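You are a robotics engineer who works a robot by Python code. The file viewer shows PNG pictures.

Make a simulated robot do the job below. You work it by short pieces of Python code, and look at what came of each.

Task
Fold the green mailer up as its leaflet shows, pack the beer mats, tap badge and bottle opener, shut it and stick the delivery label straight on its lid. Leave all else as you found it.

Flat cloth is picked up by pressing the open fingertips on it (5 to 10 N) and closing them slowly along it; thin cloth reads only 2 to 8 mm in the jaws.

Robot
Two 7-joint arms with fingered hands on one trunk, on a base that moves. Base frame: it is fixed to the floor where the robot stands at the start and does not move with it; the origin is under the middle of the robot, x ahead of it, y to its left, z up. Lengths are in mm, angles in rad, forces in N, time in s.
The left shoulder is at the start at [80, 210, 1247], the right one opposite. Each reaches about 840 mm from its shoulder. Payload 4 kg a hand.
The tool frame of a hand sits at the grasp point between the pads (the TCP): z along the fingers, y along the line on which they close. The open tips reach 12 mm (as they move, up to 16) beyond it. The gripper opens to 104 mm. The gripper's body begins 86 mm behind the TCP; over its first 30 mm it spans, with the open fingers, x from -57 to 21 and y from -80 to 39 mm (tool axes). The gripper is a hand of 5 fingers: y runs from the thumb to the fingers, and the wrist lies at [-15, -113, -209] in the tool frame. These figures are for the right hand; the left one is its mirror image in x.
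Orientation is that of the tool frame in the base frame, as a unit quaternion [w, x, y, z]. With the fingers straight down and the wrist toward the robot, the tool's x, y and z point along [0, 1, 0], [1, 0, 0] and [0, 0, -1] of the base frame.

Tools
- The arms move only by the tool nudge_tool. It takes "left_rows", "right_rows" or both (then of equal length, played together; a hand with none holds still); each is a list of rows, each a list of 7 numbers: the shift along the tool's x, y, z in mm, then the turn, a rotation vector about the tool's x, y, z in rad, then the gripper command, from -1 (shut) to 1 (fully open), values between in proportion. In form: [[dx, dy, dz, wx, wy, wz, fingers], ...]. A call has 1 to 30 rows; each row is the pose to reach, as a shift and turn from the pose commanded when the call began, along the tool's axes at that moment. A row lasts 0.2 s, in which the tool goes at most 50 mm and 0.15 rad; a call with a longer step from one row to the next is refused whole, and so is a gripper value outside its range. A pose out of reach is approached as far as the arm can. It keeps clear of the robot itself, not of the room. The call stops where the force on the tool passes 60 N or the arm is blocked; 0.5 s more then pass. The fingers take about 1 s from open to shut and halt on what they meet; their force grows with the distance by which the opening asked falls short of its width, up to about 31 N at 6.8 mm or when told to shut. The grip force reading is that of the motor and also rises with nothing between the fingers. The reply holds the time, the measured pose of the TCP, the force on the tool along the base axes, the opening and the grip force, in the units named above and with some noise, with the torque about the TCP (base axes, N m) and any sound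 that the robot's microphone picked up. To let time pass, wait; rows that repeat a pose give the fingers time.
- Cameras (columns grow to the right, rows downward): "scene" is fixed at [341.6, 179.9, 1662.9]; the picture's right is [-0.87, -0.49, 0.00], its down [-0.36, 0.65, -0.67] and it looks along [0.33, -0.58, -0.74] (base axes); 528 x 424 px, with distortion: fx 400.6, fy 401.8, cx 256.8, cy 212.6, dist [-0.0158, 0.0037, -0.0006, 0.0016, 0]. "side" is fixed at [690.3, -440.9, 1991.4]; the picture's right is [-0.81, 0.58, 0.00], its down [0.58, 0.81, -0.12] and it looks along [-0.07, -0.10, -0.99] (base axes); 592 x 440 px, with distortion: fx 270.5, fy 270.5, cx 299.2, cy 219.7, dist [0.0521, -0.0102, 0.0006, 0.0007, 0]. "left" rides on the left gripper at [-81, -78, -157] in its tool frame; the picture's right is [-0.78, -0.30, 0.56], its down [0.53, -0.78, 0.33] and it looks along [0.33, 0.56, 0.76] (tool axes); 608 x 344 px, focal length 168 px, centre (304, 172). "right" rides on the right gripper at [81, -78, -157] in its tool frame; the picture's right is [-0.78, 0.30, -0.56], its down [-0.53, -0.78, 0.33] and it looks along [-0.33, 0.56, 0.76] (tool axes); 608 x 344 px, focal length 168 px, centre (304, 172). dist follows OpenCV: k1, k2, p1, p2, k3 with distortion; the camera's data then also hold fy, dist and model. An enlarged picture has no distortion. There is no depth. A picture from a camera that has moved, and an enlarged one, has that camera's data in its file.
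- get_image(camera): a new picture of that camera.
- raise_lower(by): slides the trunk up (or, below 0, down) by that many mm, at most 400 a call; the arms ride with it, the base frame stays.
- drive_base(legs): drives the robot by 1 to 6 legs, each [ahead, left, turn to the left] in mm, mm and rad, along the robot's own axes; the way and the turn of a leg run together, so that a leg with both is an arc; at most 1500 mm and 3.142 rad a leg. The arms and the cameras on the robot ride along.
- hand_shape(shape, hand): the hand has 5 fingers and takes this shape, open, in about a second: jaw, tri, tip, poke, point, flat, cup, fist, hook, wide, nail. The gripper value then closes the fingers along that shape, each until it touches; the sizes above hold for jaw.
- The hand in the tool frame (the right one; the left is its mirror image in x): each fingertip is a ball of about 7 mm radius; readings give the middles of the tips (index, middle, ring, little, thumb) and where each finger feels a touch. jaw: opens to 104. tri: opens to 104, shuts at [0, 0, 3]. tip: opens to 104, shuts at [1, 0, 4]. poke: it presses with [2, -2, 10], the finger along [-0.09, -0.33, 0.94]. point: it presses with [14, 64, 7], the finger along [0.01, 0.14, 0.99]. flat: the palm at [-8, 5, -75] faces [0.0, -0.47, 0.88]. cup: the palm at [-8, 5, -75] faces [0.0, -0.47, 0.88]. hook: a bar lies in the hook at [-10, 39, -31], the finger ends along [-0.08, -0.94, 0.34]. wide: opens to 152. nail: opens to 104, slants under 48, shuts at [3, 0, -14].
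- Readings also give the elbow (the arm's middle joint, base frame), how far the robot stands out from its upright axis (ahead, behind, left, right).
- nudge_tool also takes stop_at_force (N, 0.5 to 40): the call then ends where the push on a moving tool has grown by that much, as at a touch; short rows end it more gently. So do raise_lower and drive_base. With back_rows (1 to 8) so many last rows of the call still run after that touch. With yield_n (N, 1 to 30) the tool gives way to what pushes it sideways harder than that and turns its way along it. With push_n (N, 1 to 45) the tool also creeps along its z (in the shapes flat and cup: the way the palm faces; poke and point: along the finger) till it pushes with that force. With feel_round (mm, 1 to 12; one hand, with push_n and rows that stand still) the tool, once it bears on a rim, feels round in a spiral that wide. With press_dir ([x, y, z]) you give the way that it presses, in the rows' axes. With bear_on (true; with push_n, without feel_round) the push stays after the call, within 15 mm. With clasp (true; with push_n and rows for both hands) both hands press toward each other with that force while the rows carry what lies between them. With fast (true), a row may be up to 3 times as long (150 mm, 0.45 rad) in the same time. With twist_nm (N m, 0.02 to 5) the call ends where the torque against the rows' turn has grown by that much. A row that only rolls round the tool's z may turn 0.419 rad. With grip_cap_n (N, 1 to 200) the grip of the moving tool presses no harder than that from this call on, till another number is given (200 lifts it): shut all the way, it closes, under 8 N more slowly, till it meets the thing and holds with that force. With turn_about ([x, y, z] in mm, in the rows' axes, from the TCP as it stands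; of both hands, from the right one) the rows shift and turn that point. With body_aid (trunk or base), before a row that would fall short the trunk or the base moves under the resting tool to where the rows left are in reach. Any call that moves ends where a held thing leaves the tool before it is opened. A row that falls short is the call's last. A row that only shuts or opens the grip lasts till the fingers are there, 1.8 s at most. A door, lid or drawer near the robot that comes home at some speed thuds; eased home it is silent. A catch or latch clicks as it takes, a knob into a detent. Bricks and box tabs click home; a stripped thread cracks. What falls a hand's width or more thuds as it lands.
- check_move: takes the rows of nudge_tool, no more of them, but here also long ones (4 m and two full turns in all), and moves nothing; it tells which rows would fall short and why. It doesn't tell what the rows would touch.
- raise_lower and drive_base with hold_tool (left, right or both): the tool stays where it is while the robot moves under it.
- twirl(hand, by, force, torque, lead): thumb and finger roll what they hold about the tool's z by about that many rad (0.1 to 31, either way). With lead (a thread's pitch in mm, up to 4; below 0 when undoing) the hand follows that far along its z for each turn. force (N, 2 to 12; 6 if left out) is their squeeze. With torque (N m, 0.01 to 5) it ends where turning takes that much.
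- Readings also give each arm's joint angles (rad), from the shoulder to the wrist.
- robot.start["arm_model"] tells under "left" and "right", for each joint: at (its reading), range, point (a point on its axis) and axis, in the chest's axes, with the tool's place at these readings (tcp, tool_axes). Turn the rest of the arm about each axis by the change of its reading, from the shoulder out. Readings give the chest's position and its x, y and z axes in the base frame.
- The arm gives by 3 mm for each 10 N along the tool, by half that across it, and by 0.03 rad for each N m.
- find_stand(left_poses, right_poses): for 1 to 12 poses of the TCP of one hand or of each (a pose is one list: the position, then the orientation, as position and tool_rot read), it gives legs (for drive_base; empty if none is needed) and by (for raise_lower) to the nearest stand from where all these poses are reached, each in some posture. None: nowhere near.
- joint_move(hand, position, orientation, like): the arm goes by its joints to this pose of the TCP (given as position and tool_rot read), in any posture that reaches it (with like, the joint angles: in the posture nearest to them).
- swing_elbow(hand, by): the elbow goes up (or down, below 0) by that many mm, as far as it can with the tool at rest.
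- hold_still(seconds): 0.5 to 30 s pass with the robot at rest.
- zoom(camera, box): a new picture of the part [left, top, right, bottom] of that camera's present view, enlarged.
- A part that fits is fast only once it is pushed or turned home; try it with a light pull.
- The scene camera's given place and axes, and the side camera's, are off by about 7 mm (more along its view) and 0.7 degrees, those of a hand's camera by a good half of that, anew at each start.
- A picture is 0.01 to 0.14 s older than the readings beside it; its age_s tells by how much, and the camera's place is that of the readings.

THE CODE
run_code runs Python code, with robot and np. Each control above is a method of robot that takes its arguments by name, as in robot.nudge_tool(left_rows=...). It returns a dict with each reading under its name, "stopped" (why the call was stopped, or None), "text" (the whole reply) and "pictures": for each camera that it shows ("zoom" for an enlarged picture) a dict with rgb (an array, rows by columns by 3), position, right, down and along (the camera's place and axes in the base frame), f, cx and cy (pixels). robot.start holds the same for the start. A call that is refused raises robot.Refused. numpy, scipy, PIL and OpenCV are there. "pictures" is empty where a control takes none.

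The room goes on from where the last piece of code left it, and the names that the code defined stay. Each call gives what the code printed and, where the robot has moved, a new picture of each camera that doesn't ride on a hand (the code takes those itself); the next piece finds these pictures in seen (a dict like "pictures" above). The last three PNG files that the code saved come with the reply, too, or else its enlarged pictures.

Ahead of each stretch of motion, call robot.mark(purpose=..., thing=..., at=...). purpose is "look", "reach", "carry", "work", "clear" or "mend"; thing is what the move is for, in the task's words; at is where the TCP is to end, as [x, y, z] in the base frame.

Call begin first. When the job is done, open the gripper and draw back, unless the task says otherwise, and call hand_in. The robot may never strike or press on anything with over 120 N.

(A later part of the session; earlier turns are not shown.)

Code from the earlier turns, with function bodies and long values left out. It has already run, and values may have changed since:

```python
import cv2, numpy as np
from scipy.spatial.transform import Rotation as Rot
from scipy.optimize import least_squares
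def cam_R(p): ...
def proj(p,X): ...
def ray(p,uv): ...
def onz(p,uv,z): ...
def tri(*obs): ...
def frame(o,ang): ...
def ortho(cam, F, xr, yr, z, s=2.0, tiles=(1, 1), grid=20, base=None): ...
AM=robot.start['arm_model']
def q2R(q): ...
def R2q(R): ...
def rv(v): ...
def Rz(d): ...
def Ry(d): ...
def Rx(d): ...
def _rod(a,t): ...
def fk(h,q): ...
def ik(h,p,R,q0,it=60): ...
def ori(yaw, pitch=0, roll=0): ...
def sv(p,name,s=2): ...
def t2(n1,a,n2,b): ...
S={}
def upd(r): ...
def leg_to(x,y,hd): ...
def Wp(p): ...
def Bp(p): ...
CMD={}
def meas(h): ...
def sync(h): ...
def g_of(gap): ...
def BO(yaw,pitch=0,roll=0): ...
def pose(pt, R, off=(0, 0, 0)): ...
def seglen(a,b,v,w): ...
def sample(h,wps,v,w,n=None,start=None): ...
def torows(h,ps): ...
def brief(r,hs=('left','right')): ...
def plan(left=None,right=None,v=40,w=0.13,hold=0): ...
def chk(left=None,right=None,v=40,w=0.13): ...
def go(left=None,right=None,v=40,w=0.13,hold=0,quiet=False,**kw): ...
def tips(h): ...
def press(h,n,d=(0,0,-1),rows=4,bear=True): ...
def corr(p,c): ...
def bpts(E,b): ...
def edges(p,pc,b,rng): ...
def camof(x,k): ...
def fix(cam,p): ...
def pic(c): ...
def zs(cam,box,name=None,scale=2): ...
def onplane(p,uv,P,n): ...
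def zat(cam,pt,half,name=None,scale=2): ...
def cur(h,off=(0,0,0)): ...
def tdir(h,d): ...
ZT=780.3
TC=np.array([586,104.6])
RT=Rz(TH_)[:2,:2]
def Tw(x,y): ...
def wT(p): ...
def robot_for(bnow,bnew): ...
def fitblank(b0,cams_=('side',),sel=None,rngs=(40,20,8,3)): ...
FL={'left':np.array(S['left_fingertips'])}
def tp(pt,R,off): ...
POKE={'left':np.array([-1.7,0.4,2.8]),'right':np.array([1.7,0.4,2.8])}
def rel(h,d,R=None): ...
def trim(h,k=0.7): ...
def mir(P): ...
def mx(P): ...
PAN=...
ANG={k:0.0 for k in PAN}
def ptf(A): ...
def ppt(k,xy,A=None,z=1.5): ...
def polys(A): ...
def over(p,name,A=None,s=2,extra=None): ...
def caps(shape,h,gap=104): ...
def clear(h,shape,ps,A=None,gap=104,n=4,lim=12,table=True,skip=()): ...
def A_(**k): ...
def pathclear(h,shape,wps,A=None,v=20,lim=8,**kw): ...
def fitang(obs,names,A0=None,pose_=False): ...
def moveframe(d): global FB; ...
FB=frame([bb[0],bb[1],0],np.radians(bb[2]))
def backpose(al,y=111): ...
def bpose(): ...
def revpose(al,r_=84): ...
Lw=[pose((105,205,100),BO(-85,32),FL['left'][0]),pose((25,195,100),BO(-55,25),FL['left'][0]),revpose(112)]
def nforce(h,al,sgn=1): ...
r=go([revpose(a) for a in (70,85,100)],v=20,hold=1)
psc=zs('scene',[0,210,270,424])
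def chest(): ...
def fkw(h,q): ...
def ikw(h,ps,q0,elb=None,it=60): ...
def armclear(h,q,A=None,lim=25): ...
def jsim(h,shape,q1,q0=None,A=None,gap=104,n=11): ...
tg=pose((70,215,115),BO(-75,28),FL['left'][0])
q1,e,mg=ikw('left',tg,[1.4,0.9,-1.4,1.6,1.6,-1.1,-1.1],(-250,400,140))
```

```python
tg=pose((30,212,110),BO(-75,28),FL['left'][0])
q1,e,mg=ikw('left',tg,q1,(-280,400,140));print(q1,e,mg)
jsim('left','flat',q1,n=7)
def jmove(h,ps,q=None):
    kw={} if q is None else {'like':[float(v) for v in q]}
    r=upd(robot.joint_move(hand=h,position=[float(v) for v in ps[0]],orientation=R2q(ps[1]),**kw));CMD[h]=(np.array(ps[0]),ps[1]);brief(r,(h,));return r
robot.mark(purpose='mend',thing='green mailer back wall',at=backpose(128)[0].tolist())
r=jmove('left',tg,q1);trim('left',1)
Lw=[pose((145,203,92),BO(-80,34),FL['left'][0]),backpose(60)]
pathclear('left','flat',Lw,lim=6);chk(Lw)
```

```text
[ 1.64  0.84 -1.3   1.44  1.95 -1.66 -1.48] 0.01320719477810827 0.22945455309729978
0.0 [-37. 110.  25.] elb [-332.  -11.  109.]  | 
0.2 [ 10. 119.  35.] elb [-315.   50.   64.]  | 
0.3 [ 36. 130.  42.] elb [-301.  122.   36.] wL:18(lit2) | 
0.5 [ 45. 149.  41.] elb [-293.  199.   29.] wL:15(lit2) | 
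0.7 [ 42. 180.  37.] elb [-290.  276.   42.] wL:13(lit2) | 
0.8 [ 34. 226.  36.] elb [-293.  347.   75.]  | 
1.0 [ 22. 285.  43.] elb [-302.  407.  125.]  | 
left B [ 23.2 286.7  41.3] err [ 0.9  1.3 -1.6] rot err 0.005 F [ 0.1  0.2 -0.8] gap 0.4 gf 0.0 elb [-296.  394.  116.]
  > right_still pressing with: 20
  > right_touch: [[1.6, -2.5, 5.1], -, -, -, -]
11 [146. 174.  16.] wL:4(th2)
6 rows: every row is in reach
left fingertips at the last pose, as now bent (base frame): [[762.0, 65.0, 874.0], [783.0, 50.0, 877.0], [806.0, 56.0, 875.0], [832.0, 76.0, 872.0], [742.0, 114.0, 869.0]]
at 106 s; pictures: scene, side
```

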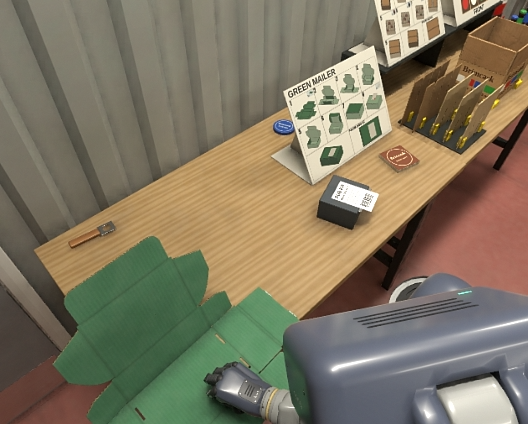

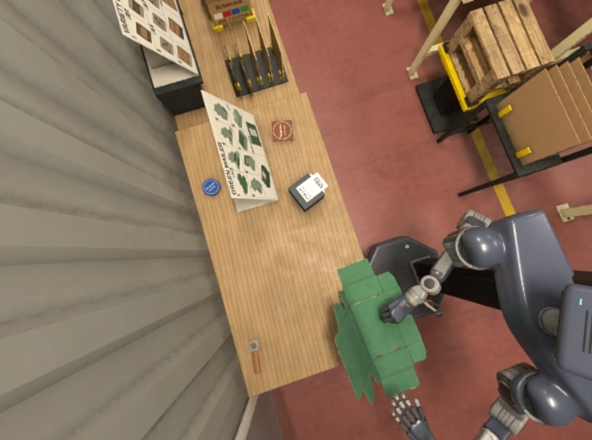

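```python
def backpose(al,y=111):
    a=np.radians(al);r_=np.interp(al,[30,45,60,90,110,130],[118,118,108,92,83,68]);R=BO(np.interp(al,[0,20,50,80],[-72,-74,-84,-88]),np.interp(al,[35,70],[42,34]))
    return pose((77+r_*np.cos(a)+8.5*np.sin(a),y,1.5+r_*np.sin(a)-8.5*np.cos(a)),R,FL['left'][0])
r=go([pose((143,203,90),BO(-80,34),FL['left'][0]),backpose(60)],v=35,quiet=True);print(r['stopped'],Bp(S['left_elbow']))
r=go([backpose(a) for a in (70,80,90,100,110,117,124,130)],v=14,hold=4)
print(tips('left')[0])
psd=zat('side',(0,0,50),90);over(psd,'a.png',A_(B=128,lid=0));psc=zs('scene',[60,230,300,424]);over(psc,'b.png',A_(B=128,lid=0))
```

```text
None [-161.38  375.64  128.1 ]
left B [ 46.5 175.  -11.6] err [-2.6 -1.9  3.7] rot err 0.012 F [ 1.1 -0.   2.8] gap 0.4 gf 0.1 elb [-245.  369.   93.]
  > left_mean force: [0.97, -1.02, 2.59]
  > left_touch: [[-16.4, 94.5, -24.2], -, -, -, -]
  > right_mean force: [-6.55, 1.26, 18.74]
  > right_still pressing with: 20
  > right_touch: [[2.3, 0.8, 7.1], -, -, -, -]
  > left joints allow a turn about the tool's z of: [1.745, -2.269]
[ 37.34 109.02  63.76]
at 111 s; pictures: scene, side, a.png, b.png
```

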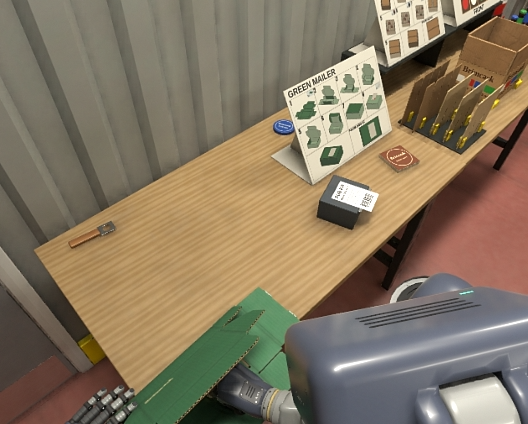

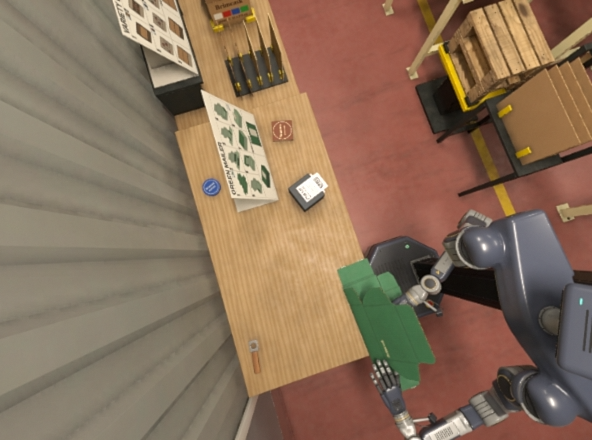

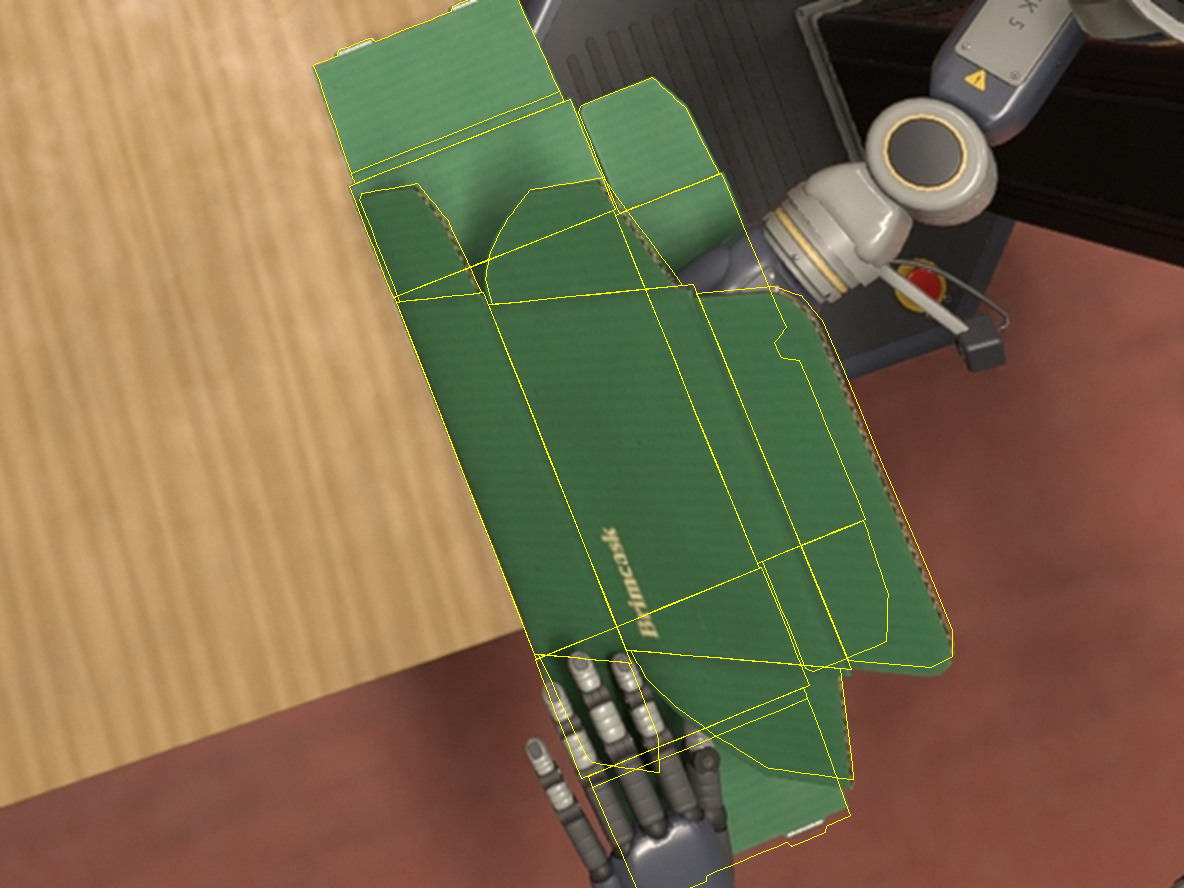

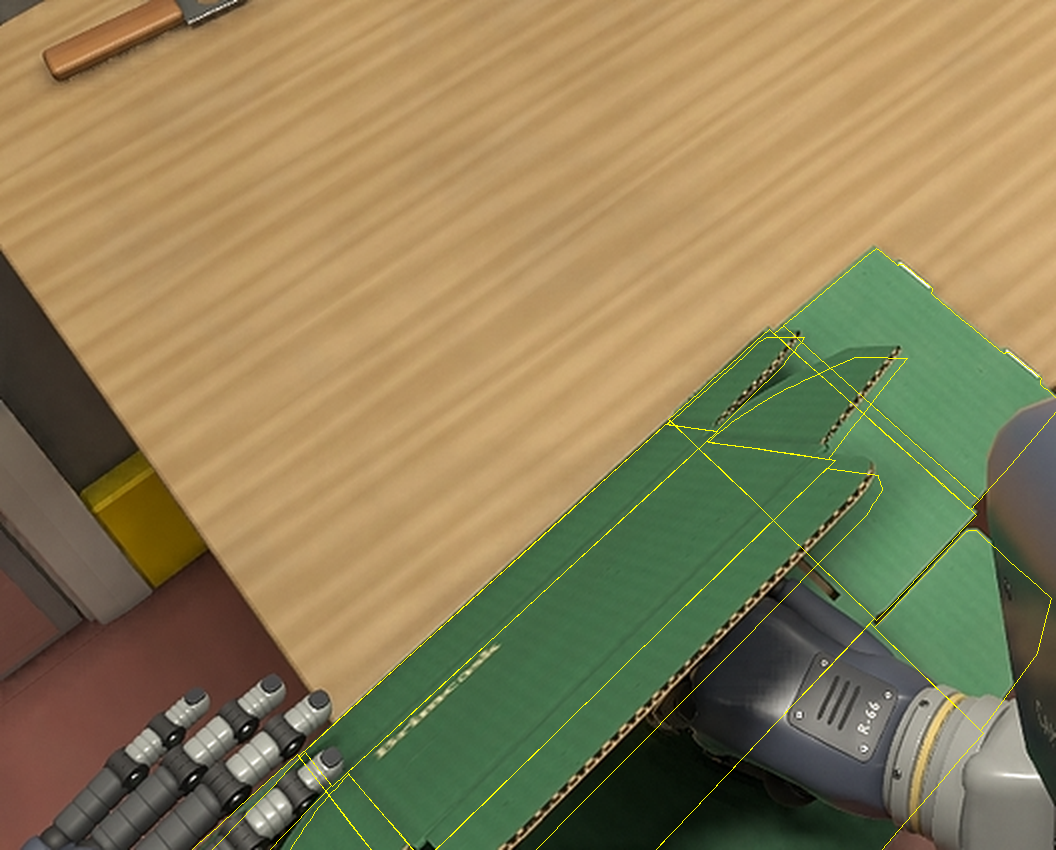

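```python
robot.mark(purpose='clear',thing='green mailer back wall',at=pose((70,205,95),BO(-85,34),FL['left'][0])[0].tolist())
r=go([backpose(a) for a in (115,100,88,78)]+[pose((100,205,95),BO(-85,34),FL['left'][0])],v=28)
psc=zs('scene',[0,210,270,424]);over(psc,'b.png',A_(B=87,lid=0))
def frontpose(al,yaw=-52,y=70,h='left'):
    a=np.radians(al);r_=np.interp(al,[0,60,90,130],[60,60,62,60]);R=BO(yaw,np.interp(al,[0,45,90,130],[45,38,26,10]))
    return pose((-76.3-r_*np.cos(a)-8.5*np.sin(a),y,1.5+r_*np.sin(a)-8.5*np.cos(a)),R,FL[h][2])
q=np.array(S['left_joint angles'])
for yaw in (-50,-62):
  for al in (-12,0,30,60,90,110,130):
    ps=frontpose(al,yaw);q,e,mg=ikw('left',ps,q,(-450,420,130))
    print(yaw,al,round(e),round(mg,2),Bp(fkw('left',q)[2][3]).round(0),clear('left','flat',ps,A_(F=max(al,0),B=87)))
for yaw,pit in ((80,15),(65,10),(55,0)):
    RH=BO(yaw,pit);ps=pose((12,0,9),RH,POKE['right'])
    print(yaw,clear('right','poke',ps,A_(F=130,B=87),skip=('base',),table=False,lim=30),'|',clear('right','poke',ps,A_(F=90,B=87),skip=('base',),table=False,lim=30))
    chk(right=[rel('right',(0,0,18)),pose((12,0,22),RH,POKE['right']),ps])
```

```text
left B [102.7 268.   21.2] err [-3.2 -3.2  0.6] rot err 0.003 F [-0.2  0.5  0.5] gap 0.4 gf 0.1 elb [-192.  404.  141.]
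  > right_still pressing with: 20
  > right_touch: [[2.6, 1.6, 7.5], -, -, -, -]
  > left joints allow a turn about the tool's z of: [1.222, -4.538]
-50 -12 0 0.05 [-489.  359.  200.] F:6(mid1)
-50 0 0 0.05 [-493.  361.  211.] F:-5(ring1) eFL:2(lit1)
-50 30 0 0.05 [-553.  202.  211.] F:0(ring2) eFL:4(lit1)
-50 60 1 0.05 [-551.  154.  211.] F:0(ring2) eFL:5(lit1)
-50 90 1 0.05 [-553.  191.  211.] F:-1(lit2) eFL:6(lit2)
-50 110 0 0.05 [-540.  274.  210.] F:0(ring2) eFL:8(lit2)
-50 130 0 0.05 [-482.  373.  209.] F:0(ring2) eFL:10(lit2)
-62 -12 0 0.11 [-448.  397.  196.] F:6(mid1) eFL:10(ring0)
-62 0 0 0.07 [-453.  399.  206.] F:-5(ring1) eFL:0(lit0)
-62 30 0 0.05 [-518.  323.  211.] F:-1(ring1) eFL:-1(lit1)
-62 60 0 0.05 [-533.  293.  210.] F:-5(lit2) eFL:-2(lit1)
-62 90 0 0.05 [-518.  321.  209.] F:-7(lit2) eFL:0(lit1)
-62 110 0 0.05 [-489.  364.  207.] F:-6(lit2) eFL:4(lit2)
-62 130 0 0.16 [-453.  379.  177.] F:-2(lit2) eFL:8(lit2)
80 lid:13(palm) F:14(th0) B:14(lit0) | lid:13(palm) B:14(lit0)
10 rows: every row is in reach
right fingertips at the last pose, as now bent (base frame): [[613.0, -8.0, 783.0], [615.0, -31.0, 830.0], [628.0, -42.0, 837.0], [638.0, -51.0, 844.0], [603.0, -22.0, 825.0]]
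65 F:3(th0) B:14(lit0) lid:14(lit0) | B:14(lit0) lid:14(lit0)
9 rows: every row is in reach
right fingertips at the last pose, as now bent (base frame): [[614.0, -8.0, 783.0], [613.0, -28.0, 832.0], [622.0, -41.0, 839.0], [630.0, -52.0, 846.0], [602.0, -17.0, 826.0]]
55 F:4(th0) B:10(lit0) lid:10(lit0) | B:10(lit0) lid:10(lit0)
8 rows: every row is in reach
right fingertips at the last pose, as now bent (base frame): [[614.0, -9.0, 782.0], [616.0, -22.0, 833.0], [624.0, -36.0, 841.0], [631.0, -47.0, 848.0], [607.0, -10.0, 827.0]]
at 113 s; pictures: scene, side, b.png
```

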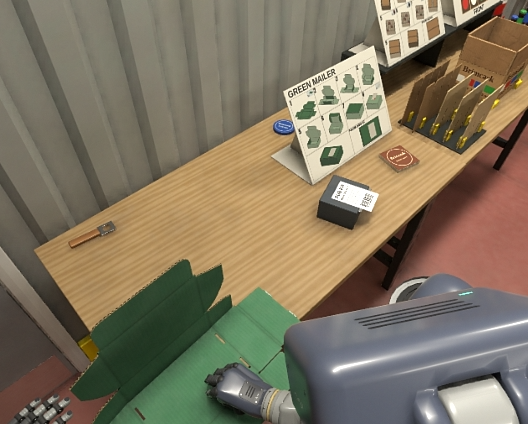

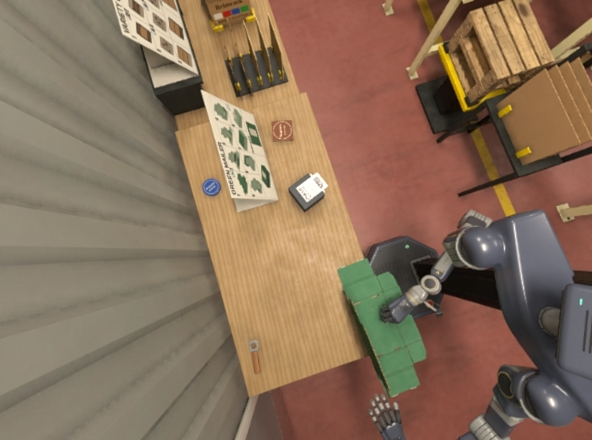

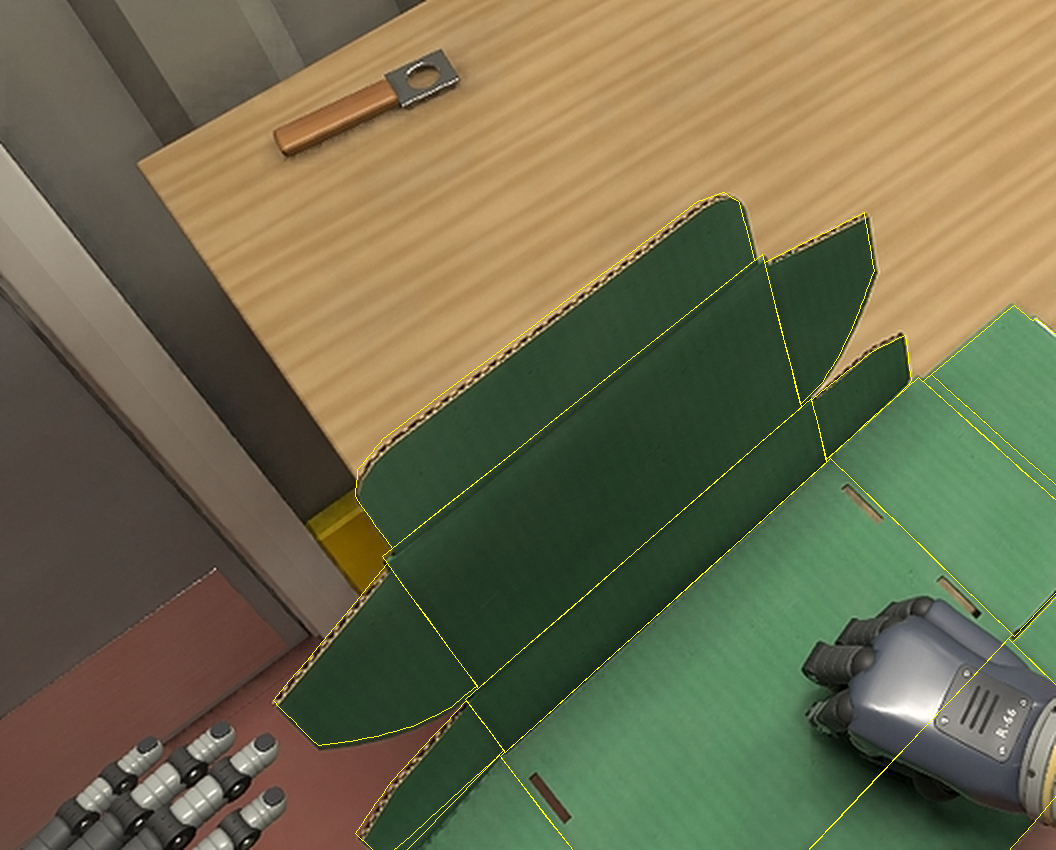

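```python
ANG.update(B=87,lid=0,wL=3,eBL=5)
sv_=list(S['chest position']);S['chest position']=[sv_[0],sv_[1],sv_[2]+110]
q=np.array(S['left_joint angles'])
for yaw in (-50,-58):
  for al in (-12,30,60,90,130):
    ps=frontpose(al,yaw);q,e,mg=ikw('left',ps,q,(-450,400,200))
    q2,e2,mg2=ikw('left',ps,q)
    print(yaw,al,round(e),round(mg,2),Bp(fkw('left',q)[2][3]).round(0),round(e2),round(mg2,2),Bp(fkw('left',q2)[2][3]).round(0),q2)
for ps in (pose((95,165,45),BO(-85,28),FL['left'][0]),pose((0,200,-12),BO(-90,40),FL['left'][1])):
    print(ikw('left',ps,q)[1:])
print(ikw('right',pose((12,0,9),BO(80,15),POKE['right']),S['right_joint angles']))
S['chest position']=sv_
```

```text
-50 -12 0 0.05 [-447.  324.  233.] 0 0.44 [-454.  142.  202.] [ 0.26 -0.59  0.37  1.12  1.75 -1.53 -2.56]
-50 30 0 0.05 [-473.  351.  279.] 0 0.4 [-487.  124.  235.] [ 0.32 -0.75  0.35  1.45  1.7  -1.46 -2.39]
-50 60 0 0.05 [-473.  377.  311.] 0 0.32 [-501.  116.  253.] [ 0.33 -0.83  0.33  1.7   1.61 -1.37 -2.2 ]
-50 90 0 0.05 [-484.  372.  321.] 0 0.28 [-512.  133.  261.] [ 0.25 -0.87  0.3   1.91  1.46 -1.21 -1.95]
-50 130 0 0.15 [-465.  372.  294.] 0 0.34 [-507.  217.  248.] [-0.1  -0.82  0.28  2.13  1.02 -0.98 -1.32]
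-58 -12 0 0.05 [-417.  354.  232.] 0 0.47 [-449.  180.  194.] [ 0.05 -0.55  0.44  1.1   1.76 -1.54 -2.52]
-58 30 0 0.1 [-445.  378.  277.] 0 0.45 [-485.  168.  224.] [ 0.11 -0.71  0.41  1.43  1.72 -1.47 -2.34]
-58 60 0 0.12 [-464.  380.  303.] 0 0.38 [-499.  165.  238.] [ 0.12 -0.77  0.4   1.68  1.63 -1.38 -2.14]
-58 90 0 0.09 [-476.  373.  309.] 0 0.36 [-503.  179.  241.] [ 0.05 -0.79  0.4   1.88  1.48 -1.27 -1.9 ]
-58 130 0 0.21 [-458.  365.  277.] 0 0.43 [-484.  235.  227.] [-0.21 -0.72  0.42  2.08  1.09 -1.14 -1.38]
(np.float64(88.21472840777803), np.float64(0.0))
(np.float64(111.97429657984469), np.float64(0.0))
(array([-1.87, -0.32,  1.57,  1.6 ,  1.09, -1.07, -1.08]), np.float64(107.25033308966772), np.float64(0.0))
at 113 s; pictures: none, as the robot has not moved
```

```python
rng_=np.random.default_rng(0)
def ikall(h,ps,n=10,dz=0,mgmin=0.0):
    c,C=chest();c=c+[0,0,dz];p=C.T@(ps[0]-c);R=C.T@ps[1];rg=np.array(AM[h]['range']);out=[]
    def f(q):
        pp,RR,pts,ax=fk(h,q);return np.r_[p-pp,200*Rot.from_matrix(R@RR.T).as_rotvec(),3*((q-rg.mean(1))/(rg[:,1]-rg[:,0])*2)**5]
    for i in range(n):
        q0=np.clip(S[h+'_joint angles'],rg[:,0]+.02,rg[:,1]-.02) if i==0 else rg.mean(1)+(rng_.random(7)-.5)*(rg[:,1]-rg[:,0])*.7
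        s=least_squares(f,q0,bounds=(rg[:,0],rg[:,1]),max_nfev=60);q=s.x
        if np.linalg.norm(s.fun[:6])<2 and not any(np.abs(q-o[0]).max()<0.3 for o in out): out.append((q,np.minimum(q-rg[:,0],rg[:,1]-q).min(),Bp(c+C@fk(h,q)[2][3])))
    return sorted(out,key=lambda o:-o[1])
def show(h,ps,**k):
    o=ikall(h,ps,**k);print(h,Bp(ps[0]).round(0),'none' if not o else '')
    for q,m,e in o[:3]: print('    ',q,round(m,2),e.round(0))
for dz in (60,110):
    print('dz',dz)
    show('left',pose((95,165,45),BO(-80,28),FL['left'][0]),dz=dz)
    show('left',pose((0,200,-12),BO(-80,40),FL['left'][1]),dz=dz)
    show('right',pose((12,0,9),BO(78,15),POKE['right']),dz=dz)
print(S['right_joint angles'],S['left_joint angles'])
```

```text
dz 60
left [ 94. 239. -22.] 
     [ 1.24  0.94 -1.64  0.96 -0.9   1.36  1.24] 0.62 [-207.  422.  215.]
     [ 1.23  0.8  -1.35  0.96  1.95 -1.48 -1.83] 0.53 [-215.  392.  178.]
     [ 1.19  0.72 -1.17  0.96 -1.35  1.56  1.33] 0.45 [-215.  371.  160.]
left [-23. 265. -96.] 
     [ 1.46  0.82 -1.91  0.71 -0.7   1.59  0.8 ] 0.41 [-260.  411.  190.]
     [ 1.49  0.7  -1.61  0.71  2.12 -1.68 -2.27] 0.32 [-272.  382.  161.]
     [-1.65 -0.69  1.56  0.71  2.09 -1.69 -2.26] 0.22 [-273.  380.  159.]
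right [13. -1. 12.] 
     [ 0.62  0.19 -1.01  1.71  0.92 -1.29 -1.01] 0.72 [-272. -273.   95.]
     [ 0.74  0.23 -1.17  1.71 -2.19  1.25  2.17] 0.68 [-266. -288.   98.]
     [ 0.34  0.14 -0.67  1.71  0.87 -1.34 -1.05] 0.67 [-278. -252.   92.]
dz 110
left [ 94. 239. -22.] 
     [ 1.13  0.75 -1.28  0.75  1.92 -1.49 -1.99] 0.52 [-200.  373.  217.]
     [ 1.09  0.69 -1.09  0.75 -1.39  1.55  1.17] 0.46 [-200.  356.  203.]
     [ 1.01  0.62 -0.83  0.75  1.55 -1.63 -1.96] 0.38 [-196.  331.  189.]
left [-23. 265. -96.] 
     [ 1.21  0.71 -1.76  0.32 -0.72  1.7   0.62] 0.29 [-216.  378.  216.]
     [ 1.21  0.65 -1.35  0.32  2.02 -1.75 -2.48] 0.26 [-224.  358.  198.]
     [0.74 0.77 2.09 0.32 2.01 1.89 0.37] 0.12 [-101.  313.  232.]
right [13. -1. 12.] 
     [ 0.85  0.2  -1.3   1.58  0.98 -1.14 -1.11] 0.86 [-279. -285.  146.]
     [ 0.94  0.36 -1.55  1.58 -2.04  1.    2.12] 0.82 [-255. -331.  161.]
     [ 0.9   0.61 -1.76  1.58  1.27 -0.77 -0.9 ] 0.81 [-210. -385.  198.]
[-0.148, -0.672, -0.564, 2.077, -1.319, -0.314, 1.028] [1.176, 0.922, -1.136, 0.946, 2.03, -1.742, -1.719]
at 113 s; pictures: none, as the robot has not moved
```

```python
trim('left',1)
RH=BO(78,15)
robot.mark(purpose='reach',thing='green mailer front wall',at=frontpose(-12,-55)[0].tolist())
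Rw=[rel('right',(0,0,20)),pose((12,0,24),RH,POKE['right'])]
Lw=[pose((-60,200,70),BO(-80,36),FL['left'][0]),pose((-200,130,45),BO(-72,40),FL['left'][0])]
pathclear('left','flat',Lw);pathclear('right','poke',Rw,skip=('base',),table=False);chk(Lw,Rw)
r=go(Lw,Rw,v=40)
r=upd(robot.raise_lower(by=70,hold_tool='both'));brief(r);trim('left',1);trim('right',1)
print(S['left_joint angles'],S['right_joint angles'])
Lw=[pose((-172,75,-22),BO(-55,45),FL['left'][2]),frontpose(-12,-55)]
pathclear('left','flat',Lw);chk(Lw+[frontpose(a,-55) for a in range(0,131,10)])
```

```text
10 rows: left hand would fall short: row 8, 9, 10 (row 8: joint 1, 5 at its end (1 is at the shoulder); short by 22.0 mm and 0.035 rad; another posture of the arm reaches the last pose; with body_aid the robot looks for a place from which the rows are in reach)
left fingertips at the last pose, as now bent (base frame): [[443.0, 170.0, 826.0], [466.0, 161.0, 830.0], [487.0, 171.0, 827.0], [508.0, 197.0, 822.0], [412.0, 213.0, 818.0]]
right fingertips at the last pose, as now bent (base frame): [[614.0, -8.0, 798.0], [615.0, -31.0, 846.0], [627.0, -42.0, 852.0], [637.0, -52.0, 859.0], [602.0, -22.0, 840.0]]
left B [-125.1  227.6  -21.7] err [81.7 39.5 14.1] rot err 0.089 F [-0.5  0.9 -0.6] gap 0.4 gf 0.1 elb [-358.  472.  297.]
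right B [ 4.  -5.9 20.8] err [-9.4 -4.4 -5.8] rot err 0.235 F [ 1.1 -0.2  0.8] gap 0.0 gf 0.2 elb [-314. -240.   29.]
  > left hand out of reach, approached as far as the arm can: row 8 (row 8: joint 1, 5 at its end (1 is at the shoulder); short by 21.0 mm and 0.017 rad)
  > left joints allow a turn about the tool's z of: [1.745, 0.0]
  > right joints allow a turn about the tool's z of: [4.712, -0.873]
left B [-125.9  229.4  -23.9] err [-0.9  1.7 -2.2] rot err 0.000 F [-0.2  0.4 -0.8] gap 0.4 gf 0.1 elb [-340.  467.  314.]
right B [ 4.5 -6.  18.7] err [ 0.5 -0.1 -2.1] rot err 0.000 F [0.1 0.  0.2] gap 0.0 gf 0.0 elb [-333. -281.  106.]
[1.812, 1.227, -2.531, 1.415, 2.819, -1.208, -2.499] [-1.187, -0.152, 0.787, 1.866, 0.819, -1.044, -0.915]
4 [-178.  163.  -66.] eFL:1(lit2)
5 [-188.  150.  -75.] eFL:-7(lit2) F:-1(ring2)
6 [-198.  136.  -83.] F:-7(ring2) eFL:-7(lit1)
7 [-209.  123.  -92.] F:0(ring2) eFL:4(lit1)
11 [-190.   93. -105.] F:6(mid1)
12 rows: left hand would fall short: row 1, 2, 3, 4, 5, 6, 7, 8, 9, 10, 11, 12 (row 1: joint 1, 3 at its end (1 is at the shoulder); short by 21.0 mm and 0.052 rad; another posture of the arm reaches the last pose; with body_aid the robot looks for a place from which the rows are in reach)
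left fingertips at the last pose, as now bent (base frame): [[535.0, 56.0, 834.0], [560.0, 53.0, 832.0], [577.0, 70.0, 834.0], [589.0, 100.0, 842.0], [493.0, 86.0, 850.0]]
at 118 s; pictures: scene, side
```

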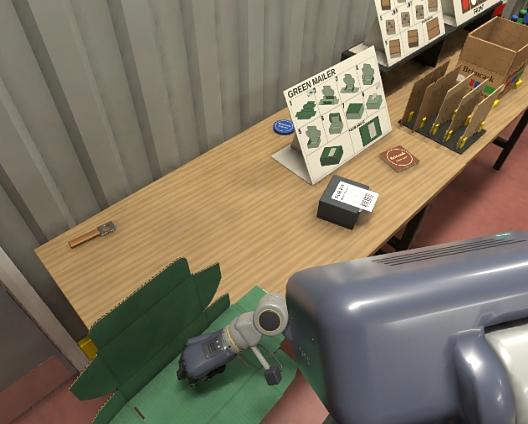

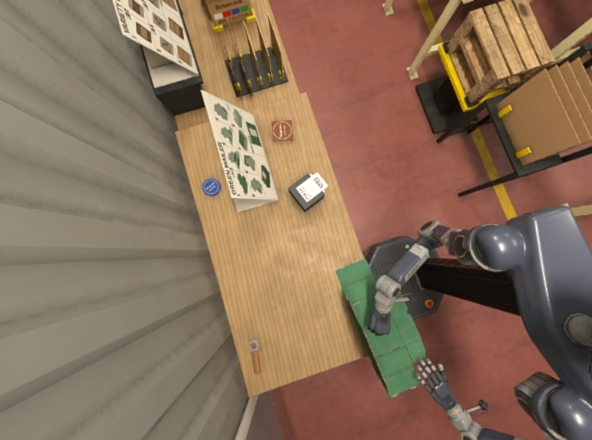

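```python
def reach_ok(PS):
    n=len(next(iter(PS.values())));idx=np.unique(np.round(np.linspace(0,n-1,min(n,30))).astype(int))
    t=robot.check_move(**{h+'_rows':torows(h,[PS[h][i] for i in idx]) for h in PS})['text']
    return ('every row is in reach' in t),t
_go=go
def go(left=None,right=None,v=40,w=0.13,hold=0,quiet=False,force=False,**kw):
    ok,t=reach_ok(plan(left,right,v,w))
    if not ok and not force: raise RuntimeError('not run: '+t)
    return _go(left,right,v,w,hold,quiet,**kw)
def chk(left=None,right=None,v=40,w=0.13):
    ok,t=reach_ok(plan(left,right,v,w));print('OK' if ok else '\n'.join(l for l in t.split('\n') if 'fingertips' not in l));return ok
print(tips('left'))
tg=pose((-200,95,30),BO(-57,42),FL['left'][2])
o=ikall('left',tg,n=16)
for q,m,e in o: print(q,round(m,2),e.round(0))
q1,e,mg=ikw('left',tg,[0.2,-0.6,0.3,1.4,1.75,-1.5,-2.4],(-480,230,200));print(q1,e,mg)
jsim('left','flat',q1)
```

```text
[[-122.73  166.46   53.13]
 [ -98.49  161.79   57.36]
 [ -79.66  176.4    55.88]
 [ -63.41  205.86   50.93]
 [-161.53  203.54   47.95]]
[ 0.15 -0.9   0.53  1.53  1.8  -1.65 -2.39] 0.25 [-518.  152.  225.]
[ 0.12 -0.91  0.52  1.53 -1.32  1.63  0.74] 0.24 [-522.  159.  228.]
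[-1.65 -1.04 -0.4   1.53 -2.18 -1.33  2.51] 0.11 [-234.  452.  261.]
[-1.57 -1.06 -0.36  1.53  0.87  1.28 -0.59] 0.09 [-255.  458.  268.]
[-0.04 -0.98  0.46  1.53  1.98 -1.48 -2.45] 0.04580329287888171 0.1697833478669344
0.0 [-127.  228.  -23.] elb [-342.  468.  312.]  | 
0.1 [-30. 138.  31.] elb [-294.  447.  247.]  | 
0.2 [ 26.  57. 103.] elb [-256.  404.  191.]  | 
0.3 [ 52.  -1. 172.] elb [-237.  345.  145.] wL:1(flange) lid:18(flange) | 
0.4 [ 62. -31. 219.] elb [-242.  280.  114.] wL:-9(wrist) lid:1(flange) eBL:18(wrist) | wL:1
0.5 [ 61. -42. 231.] elb [-270.  218.   99.] wL:5(wrist) eBL:13(wrist) lid:13(flange) | eBL:24 wL:16
0.6 [ 48. -43. 204.] elb [-319.  171.  101.]  | 
0.7 [ 12. -36. 144.] elb [-379.  144.  119.] eFL:-21(wrist) oL:-18(wrist) F:-8(wrist) base:-7(wrist) | base:3 F:2 eFL:-11 oL:-8 rL:18 iL:23
0.8 [-54. -16.  66.] elb [-441.  142.  151.] eFL:-19(flange) F:-11(flange) | F:24 eFL:-3
0.9 [-149.   33.   -7.] elb [-495.  163.  195.]  | 
1.0 [-258.  123.  -53.] elb [-535.  201.  247.]  |
at 118 s; pictures: none, as the robot has not moved
```

```python
def selfmotion(h,ps,q0,sgn,steps=40,ds=0.12):
    c,C=chest();p=C.T@(ps[0]-c);R=C.T@ps[1];q=np.array(q0,float);rg=np.array(AM[h]['range']);prev=None;out=[]
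    for i in range(steps):
        for _ in range(4):
            pp,RR,pts,ax=fk(h,q);e=np.r_[p-pp,200*Rot.from_matrix(R@RR.T).as_rotvec()];J=np.r_[np.cross(ax,pp-pts).T,200*ax.T];q=q+np.linalg.pinv(J)@e
        n=np.linalg.svd(J)[2][-1]
        if prev is None: n=n*np.sign(np.cross(ax[:3],pts[3]-pts[:3]).T[2]@n[:3])*sgn
        else: n=n*np.sign(n@prev)
        m=np.minimum(q-rg[:,0],rg[:,1]-q).min();out.append((q.copy(),m,Bp(c+C@pts[3])))
        if m<0: break
        prev=n;q=q+ds*n
    return out
o=selfmotion('left',meas('left'),S['left_joint angles'],-1,60,0.15)
for q,m,e in o[::3]: print(q,round(m,2),e.round(0),armclear('left',q))
```

```text
[ 1.81  1.23 -2.53  1.41  2.82 -1.21 -2.5 ] 0.04 [-341.  468.  311.]
at 118 s; pictures: none, as the robot has not moved
```

```python
tail=[pose((-180,85,35),BO(-55,40),FL['left'][2]),pose((-172,75,-22),BO(-55,45),FL['left'][2])]+[frontpose(a,-55) for a in (-12,0,30,60,90,130)]
for mid in ([pose((-90,150,70),BO(-70,20),FL['left'][0])],[pose((-60,130,70),BO(-60,15),FL['left'][0])],[pose((-60,170,70),BO(-70,25),FL['left'][0]),pose((-50,110,70),BO(-45,20),FL['left'][0])],[pose((-20,190,90),BO(-65,25),FL['left'][0]),pose((-30,100,80),BO(-42,20),FL['left'][0])],[pose((-130,100,60),BO(-80,30),FL['left'][0])],[pose((-90,90,60),BO(-75,30),FL['left'][0])]):
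    chk(mid+tail,v=25)
```

```text
left hand would fall short: row 4, 5, 6, 7, 8, 9, 10, 11, 12, 13, 14, 15, 16, 17, 18, 19, 20, 21, 22 (row 4: joint 1, 3 at its end (1 is at the shoulder); short by 11.0 mm and 0.017 rad; another posture of the arm reaches the last pose; with body_aid the robot looks for a place from which the rows are in reach)
left hand would fall short: row 5, 6, 7, 8, 9, 10, 11, 12, 13, 14, 15, 16, 17, 18, 19, 20, 21, 22, 23 (row 5: joint 1, 3 at its end (1 is at the shoulder); short by 12.0 mm and 0.035 rad; another posture of the arm reaches the last pose; with body_aid the robot looks for a place from which the rows are in reach)
left hand would fall short: row 5, 6, 7, 8, 9, 10, 11, 12, 13, 14, 15, 16, 17, 18, 19, 20, 21, 22, 23, 24 (row 5: joint 1, 3, 5 at its end (1 is at the shoulder); short by 20.0 mm and 0.122 rad; another posture of the arm reaches the last pose; with body_aid the robot looks for a place from which the rows are in reach)
left hand would fall short: row 7, 8, 9, 10, 11, 12, 13, 14, 15, 16, 17, 18, 19, 20, 21, 22, 23, 24, 25, 26, 27 (row 7: joint 1, 5 at its end (1 is at the shoulder); short by 13.0 mm and 0.052 rad; another posture of the arm reaches the last pose; with body_aid the robot looks for a place from which the rows are in reach)
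left hand would fall short: row 3, 4, 5, 6, 7, 8, 9, 10, 11, 12, 13, 14, 15, 16, 17, 18, 19 (row 3: joint 1, 3 at its end (1 is at the shoulder); short by 7.0 mm and 0.017 rad; another posture of the arm reaches the last pose; with body_aid the robot looks for a place from which the rows are in reach)
left hand would fall short: row 5, 6, 7, 8, 9, 10, 11, 12, 13, 14, 15, 16, 17, 18, 19, 20, 21 (row 5: joint 1, 3 at its end (1 is at the shoulder); short by 27.0 mm and 0.07 rad; another posture of the arm reaches the last pose; with body_aid the robot looks for a place from which the rows are in reach)
at 118 s; pictures: scene, side
```

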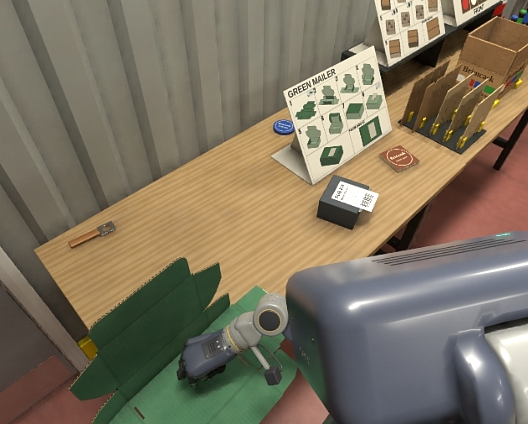

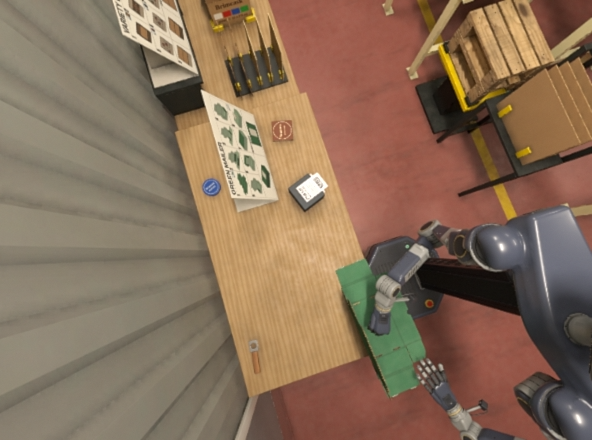

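```python
def obst_pts(A=None,step=12):
    P=[];T=ptf(A or ANG)
    for k in PAN:
        poly=np.array(PAN[k][1],np.float32);lo=poly.min(0);hi=poly.max(0)
        g=[(x_,y_) for x_ in np.linspace(lo[0],hi[0],int((hi[0]-lo[0])/step)+2) for y_ in np.linspace(lo[1],hi[1],int((hi[1]-lo[1])/step)+2) if cv2.pointPolygonTest(poly,(float(x_),float(y_)),True)>-1]+[tuple(x_) for x_ in poly]
        P.append(np.c_[np.array(g),np.full(len(g),1.5)]@T[k][0].T+T[k][1])
    P=np.vstack(P);return P@FB[1].T+[FB[0][0],FB[0][1],ZT]
from scipy.spatial import cKDTree
_capc={}
def body(h,shape,q,gap=104):
    key=(h,shape,gap)
    if key not in _capc: _capc[key]=caps(shape,h,gap)[0][::2]
    Sx=_capc[key];p,R,pts=fkw(h,q)
    arm=np.array([np.r_[x_,45] for x_ in np.linspace(pts[1],pts[3],6)[2:]]+[np.r_[pts[3],58]]+[np.r_[x_,42] for x_ in np.linspace(pts[3],pts[5],7)])
    return np.vstack([np.c_[Sx[:,:3]@R.T+p,Sx[:,3]],arm]),p
def tabled(sp):
    Q=(sp[:,:2]-TC)@RT;z=sp[:,2]-ZT
    return (np.sqrt(np.maximum(0,-Q[:,0])**2+np.maximum(0,Q[:,1])**2+np.maximum(0,z)**2)-sp[:,3]).min()
def jeval(h,shape,q0,q1,tree,other,n=12,gap=104):
    m=1e9;ps=[]
    for f in np.linspace(0,1,n):
        sp,p=body(h,shape,q0+(q1-q0)*f,gap);ps.append(p)
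        m=min(m,(tree.query(sp[:,:3])[0]-sp[:,3]).min(),tabled(sp),(np.linalg.norm(sp[:,None,:3]-other[None,:,:3],axis=2)-sp[:,3:4]-other[None,:,3]).min())
    ps=np.array(ps);d=ps[-1]-ps[0];t=np.clip((ps-ps[0])@d/(d@d),0,1);dev=np.linalg.norm(ps-ps[0]-t[:,None]*d,axis=1).max()
    return m,dev,min(ps[0,2],ps[-1,2])-ps[:,2].min(),np.linalg.norm(np.diff(ps,axis=0),axis=1).sum()
tree=cKDTree(obst_pts());other=body('right','poke',np.array(S['right_joint angles']))[0]
q0=np.array(S['left_joint angles']);res=[]
for tgt in [((-200,95,40),-57,42),((-215,95,60),-57,35),((-190,120,70),-60,25),((-230,130,40),-60,42),((-160,130,80),-55,20)]:
    tg=pose(tgt[0],BO(tgt[1],tgt[2]),FL['left'][2])
    for qs,_,_ in ikall('left',tg,n=8):
        for sg in(1,-1):
            for q,m,e in selfmotion('left',tg,qs,sg,30,0.2)[::2]:
                if m>0.08: res.append((jeval('left','flat',q0,q,tree,other),tgt,q,m,e))
res.sort(key=lambda r_:-r_[0][0]+0.1*r_[0][1])
for r_ in res[:15]: print(np.round(r_[0]),r_[1],r_[2],round(r_[3],2),r_[4].round(0))
```

```text
[ 22. 401.   0. 867.] ((-160, 130, 80), -55, 20) [ 0.34 -0.93  0.73  2.09  1.52 -1.7  -1.93] 0.22 [-511.  103.  232.]
[ 22. 401.   0. 867.] ((-160, 130, 80), -55, 20) [ 0.34 -0.93  0.73  2.09  1.52 -1.7  -1.93] 0.22 [-511.  103.  232.]
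[ 13. 400.   0. 879.] ((-190, 120, 70), -60, 25) [ 0.26 -0.96  0.73  1.96  1.58 -1.73 -2.08] 0.19 [-521.  121.  238.]
[ 13. 400.   0. 879.] ((-190, 120, 70), -60, 25) [ 0.26 -0.96  0.73  1.96  1.58 -1.73 -2.08] 0.19 [-521.  121.  238.]
[  6. 389.   0. 873.] ((-215, 95, 60), -57, 35) [ 0.33 -0.99  0.61  1.76  1.66 -1.75 -2.3 ] 0.16 [-521.  103.  247.]
[  6. 389.   0. 873.] ((-215, 95, 60), -57, 35) [ 0.33 -0.99  0.61  1.76  1.66 -1.75 -2.3 ] 0.16 [-521.  103.  247.]
[ -7. 359.   0. 817.] ((-200, 95, 40), -57, 42) [ 0.41 -0.8   0.59  1.57  1.59 -1.88 -2.34] 0.13 [-484.   97.  202.]
[-13. 391.   0. 866.] ((-200, 95, 40), -57, 42) [ 0.17 -0.91  0.54  1.57  1.8  -1.67 -2.37] 0.24 [-520.  147.  229.]
[-13. 391.   0. 866.] ((-200, 95, 40), -57, 42) [ 0.17 -0.91  0.54  1.57  1.8  -1.67 -2.37] 0.24 [-520.  147.  229.]
[  35.  879.    0. 2621.] ((-190, 120, 70), -60, 25) [ 0.86  1.14  2.48  1.96  1.51  1.65 -0.91] 0.09 [-75. 382. 286.]
[  35.  879.    0. 2621.] ((-190, 120, 70), -60, 25) [ 0.86  1.14  2.48  1.96  1.51  1.65 -0.91] 0.09 [-75. 382. 286.]
[  27.  849.    0. 2515.] ((-190, 120, 70), -60, 25) [ 0.65  0.98  2.42  1.96  1.67  1.9  -0.91] 0.11 [-55. 322. 244.]
[ -13.  449.   13. 1232.] ((-230, 130, 40), -60, 42) [ 0.19 -0.82  0.74  1.48 -1.46  1.92  0.77] 0.09 [-501.  142.  204.]
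[ -16.  447.   14. 1233.] ((-200, 95, 40), -57, 42) [ 0.38 -0.81  0.59  1.57 -1.53  1.85  0.8 ] 0.15 [-488.  101.  204.]
[ -18.  438.   27. 1222.] ((-215, 95, 60), -57, 35) [ 0.33 -0.99  0.61  1.76 -1.47  1.74  0.85] 0.16 [-522.  104.  248.]
at 118 s; pictures: none, as the robot has not moved
```

```python
def track(h,poses,q0,elbw=0.0):
    # follow poses with least joint motion, pushing off the limits
    c,C=chest();q=np.array(q0,float);rg=np.array(AM[h]['range']);out=[]
    for ps in poses:
        p=C.T@(ps[0]-c);R=C.T@ps[1];qp=q.copy()
        def f(x_):
            pp,RR,pts,ax=fk(h,x_);return np.r_[p-pp,200*Rot.from_matrix(R@RR.T).as_rotvec(),2*(x_-qp),1.5*((x_-rg.mean(1))/(rg[:,1]-rg[:,0])*2)**9]
        s=least_squares(f,np.clip(q,rg[:,0]+.011,rg[:,1]-.011),bounds=(rg[:,0]+.01,rg[:,1]-.01));q=s.x
        out.append((q.copy(),np.linalg.norm(s.fun[:6]),np.minimum(q-rg[:,0],rg[:,1]-q).min(),Bp(c+C@fk(h,q)[2][3])))
    return out
sv_=list(S['chest position']);hd=S['robot x, y, heading'][2]
for back in (90,130):
    q=np.array(S['left_joint angles'])
    for s_ in np.linspace(0,back,6):
        S['chest position']=[sv_[0]-s_*np.cos(hd),sv_[1]-s_*np.sin(hd),sv_[2]];q=track('left',[meas('left')],q)[0][0]
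    print('back',back,q)
    o=selfmotion('left',meas('left'),q,-1,60,0.15)
    for qq,m,e in o[::4]: print('   ',qq,round(m,2),e.round(0))
    qb=min(o,key=lambda t:abs(t[2][2]-170))[0]
    for qq,e,m,el in track('left',[x_[:2] for x_ in sample('left',tail,40,.13)],qb): print('  >',qq,round(e),round(m,2),el.round(0))
    show('left',pose((95,165,45),BO(-65,28),FL['left'][0]),n=5)
S['chest position']=sv_
```

```text
back 90 [ 1.7   1.01 -2.17  1.26  2.56 -1.27 -2.19]
    [ 1.7   1.01 -2.17  1.26  2.56 -1.27 -2.19] 0.16 [-404.  450.  249.]
    [ 1.85  0.79 -1.91  1.26  2.17 -1.45 -2.01] 0.02 [-434.  398.  191.]
  > [ 1.86  1.01 -2.3   1.4   2.57 -1.14 -2.23] 0 0.01 [-442.  441.  249.]
  > [ 1.86  1.11 -2.54  1.52  2.85 -0.95 -2.48] 0 0.01 [-442.  456.  278.]
  > [ 1.86  1.07 -2.56  1.53  2.79 -0.91 -2.42] 30 0.01 [-440.  452.  268.]
  > [ 1.86  1.03 -2.56  1.55  2.71 -0.88 -2.33] 63 0.01 [-439.  446.  256.]
  > [ 1.86  0.9  -2.56  1.4   2.7  -0.98 -2.37] 75 0.01 [-434.  427.  225.]
  > [ 1.86  0.71 -2.56  1.07  2.76 -1.19 -2.56] 68 0.01 [-425.  390.  180.]
  > [ 1.86  0.69 -2.56  1.11  2.8  -1.09 -2.58] 50 0.01 [-425.  387.  177.]
  > [ 1.86  0.81 -2.56  1.35  2.77 -0.92 -2.46] 50 0.01 [-430.  411.  203.]
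  > [ 1.86  0.98 -2.56  1.65  2.68 -0.65 -2.28] 43 0.01 [-437.  440.  244.]
  > [ 1.86  1.09 -2.56  1.87  2.57 -0.4  -2.09] 22 0.01 [-441.  454.  273.]
  > [ 1.85  1.14 -2.56  2.    2.28 -0.21 -1.77] 0 0.01 [-439.  461.  287.]
  > [ 1.75  1.15 -2.44  2.05  1.43 -0.25 -0.82] 0 0.12 [-415.  467.  289.]
  > [ 1.68  1.11 -2.3   2.08  1.11 -0.47 -0.44] 0 0.19 [-398.  464.  276.]
left [ 75. 236. -22.] 
     [ 1.06  0.68 -1.01  0.9   1.74 -1.33 -1.7 ] 0.68 [-284.  354.  159.]
back 130 [ 1.59  0.95 -2.02  1.16  2.5  -1.3  -2.12]
    [ 1.59  0.95 -2.02  1.16  2.5  -1.3  -2.12] 0.27 [-417.  442.  230.]
    [ 1.69  0.72 -1.72  1.16  2.11 -1.48 -1.96] 0.18 [-439.  392.  175.]
    [ 1.68  0.5  -1.36  1.16  1.76 -1.69 -1.88] 0.19 [-433.  330.  132.]
    [ 1.49  0.33 -0.93  1.16  1.49 -1.86 -1.87] 0.14 [-410.  281.  111.]
    [ 1.19  0.26 -0.46  1.16  1.31 -1.98 -1.89] 0.03 [-389.  251.  104.]
  > [ 1.82  0.86 -2.09  1.33  2.36 -1.21 -2.07] 0 0.05 [-469.  418.  209.]
  > [ 1.86  0.98 -2.37  1.46  2.64 -0.98 -2.27] 0 0.01 [-480.  440.  243.]
  > [ 1.86  1.04 -2.55  1.55  2.85 -0.82 -2.47] 7 0.01 [-480.  450.  260.]
  > [ 1.86  1.   -2.56  1.56  2.78 -0.8  -2.39] 38 0.01 [-478.  444.  249.]
  > [ 1.86  0.89 -2.56  1.43  2.76 -0.87 -2.42] 51 0.01 [-474.  427.  221.]
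  > [ 1.86  0.72 -2.56  1.17  2.81 -1.04 -2.56] 45 0.01 [-466.  395.  184.]
  > [ 1.86  0.7  -2.56  1.2   2.85 -0.95 -2.6 ] 26 0.01 [-465.  390.  178.]
  > [ 1.86  0.79 -2.56  1.38  2.84 -0.81 -2.52] 25 0.01 [-469.  409.  199.]
  > [ 1.86  0.93 -2.56  1.64  2.78 -0.57 -2.38] 18 0.01 [-476.  434.  233.]
  > [ 1.84  1.03 -2.55  1.84  2.7  -0.34 -2.23] 0 0.02 [-476.  450.  257.]
  > [ 1.63  1.16 -2.46  1.93  2.59 -0.15 -1.93] 0 0.1 [-422.  474.  292.]
  > [ 1.39  1.33 -2.44  1.97  2.57  0.01 -1.67] 0 0.13 [-350.  483.  340.]
  > [ 1.14  1.52 -2.46  1.98  2.61  0.12 -1.44] 0 0.11 [-277.  465.  397.]
left [ 75. 236. -22.] 
     [ 0.86  0.77 -0.85  0.69  1.74 -1.33 -1.76] 0.65 [-280.  347.  173.]
     [0.22 1.19 2.15 0.69 2.31 1.64 0.78] 0.37 [-124.  225.  296.]
     [ 0.81  1.28 -2.47  0.69 -2.72 -1.09 -2.24] 0.1 [-203.  404.  326.]
at 118 s; pictures: none, as the robot has not moved
```

```python
for pt,yaw,pit in [((-70,150,60),-65,25),((-40,130,60),-60,25),((-40,100,60),-55,25),((-20,120,70),-50,20),((-60,110,50),-70,30),((-30,160,70),-70,30)]:
    tg=pose(pt,BO(yaw,pit),FL['left'][0])
    tr=track('left',[x_[:2] for x_ in sample('left',[tg],30,.1)],S['left_joint angles'])
    o=selfmotion('left',tg,tr[-1][0],-1,70,0.15);o=[x_ for x_ in o if x_[1]>0]
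    lo=min(o,key=lambda t:t[2][2])
    print(pt,yaw,pit,'arr',tr[-1][0],tr[-1][3].round(0),'low',lo[0],round(lo[1],2),lo[2].round(0),'end',o[-1][0],o[-1][2].round(0))
    tr=track('left',[x_[:2] for x_ in sample('left',tail,30,.1,start=tg)],lo[0])
    print('     max err',round(max(t[1] for t in tr)),'min marg',round(min(t[2] for t in tr),2),[t[3].round(0) for t in tr[::5]])
```

```text
(-70, 150, 60) -65 25 arr [ 1.86  1.37 -2.49  1.73  2.78 -0.76 -2.28] [-358.  473.  353.] low [ 1.86  1.37 -2.49  1.73  2.78 -0.76 -2.28] 0.01 [-358.  473.  353.] end [ 1.86  1.37 -2.49  1.73  2.78 -0.76 -2.28] [-358.  473.  353.]
     max err 131 min marg 0.01 [array([-357.,  473.,  349.]), array([-350.,  448.,  267.]), array([-341.,  409.,  206.]), array([-356.,  469.,  327.])]
(-40, 130, 60) -60 25 arr [ 1.86  1.31 -2.48  1.79  2.74 -0.61 -2.2 ] [-357.  470.  335.] low [ 1.86  1.31 -2.48  1.79  2.74 -0.61 -2.2 ] 0.01 [-357.  470.  335.] end [ 1.86  1.31 -2.48  1.79  2.74 -0.61 -2.2 ] [-357.  470.  335.]
     max err 133 min marg 0.01 [array([-356.,  471.,  338.]), array([-352.,  452.,  277.]), array([-330.,  365.,  162.]), array([-356.,  468.,  326.])]
Traceback (most recent call last):
  File "code67", line 6, in <module>
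    lo=min(o,key=lambda t:t[2][2])
ValueError: min() iterable argument is empty
at 118 s; pictures: none, as the robot has not moved
```

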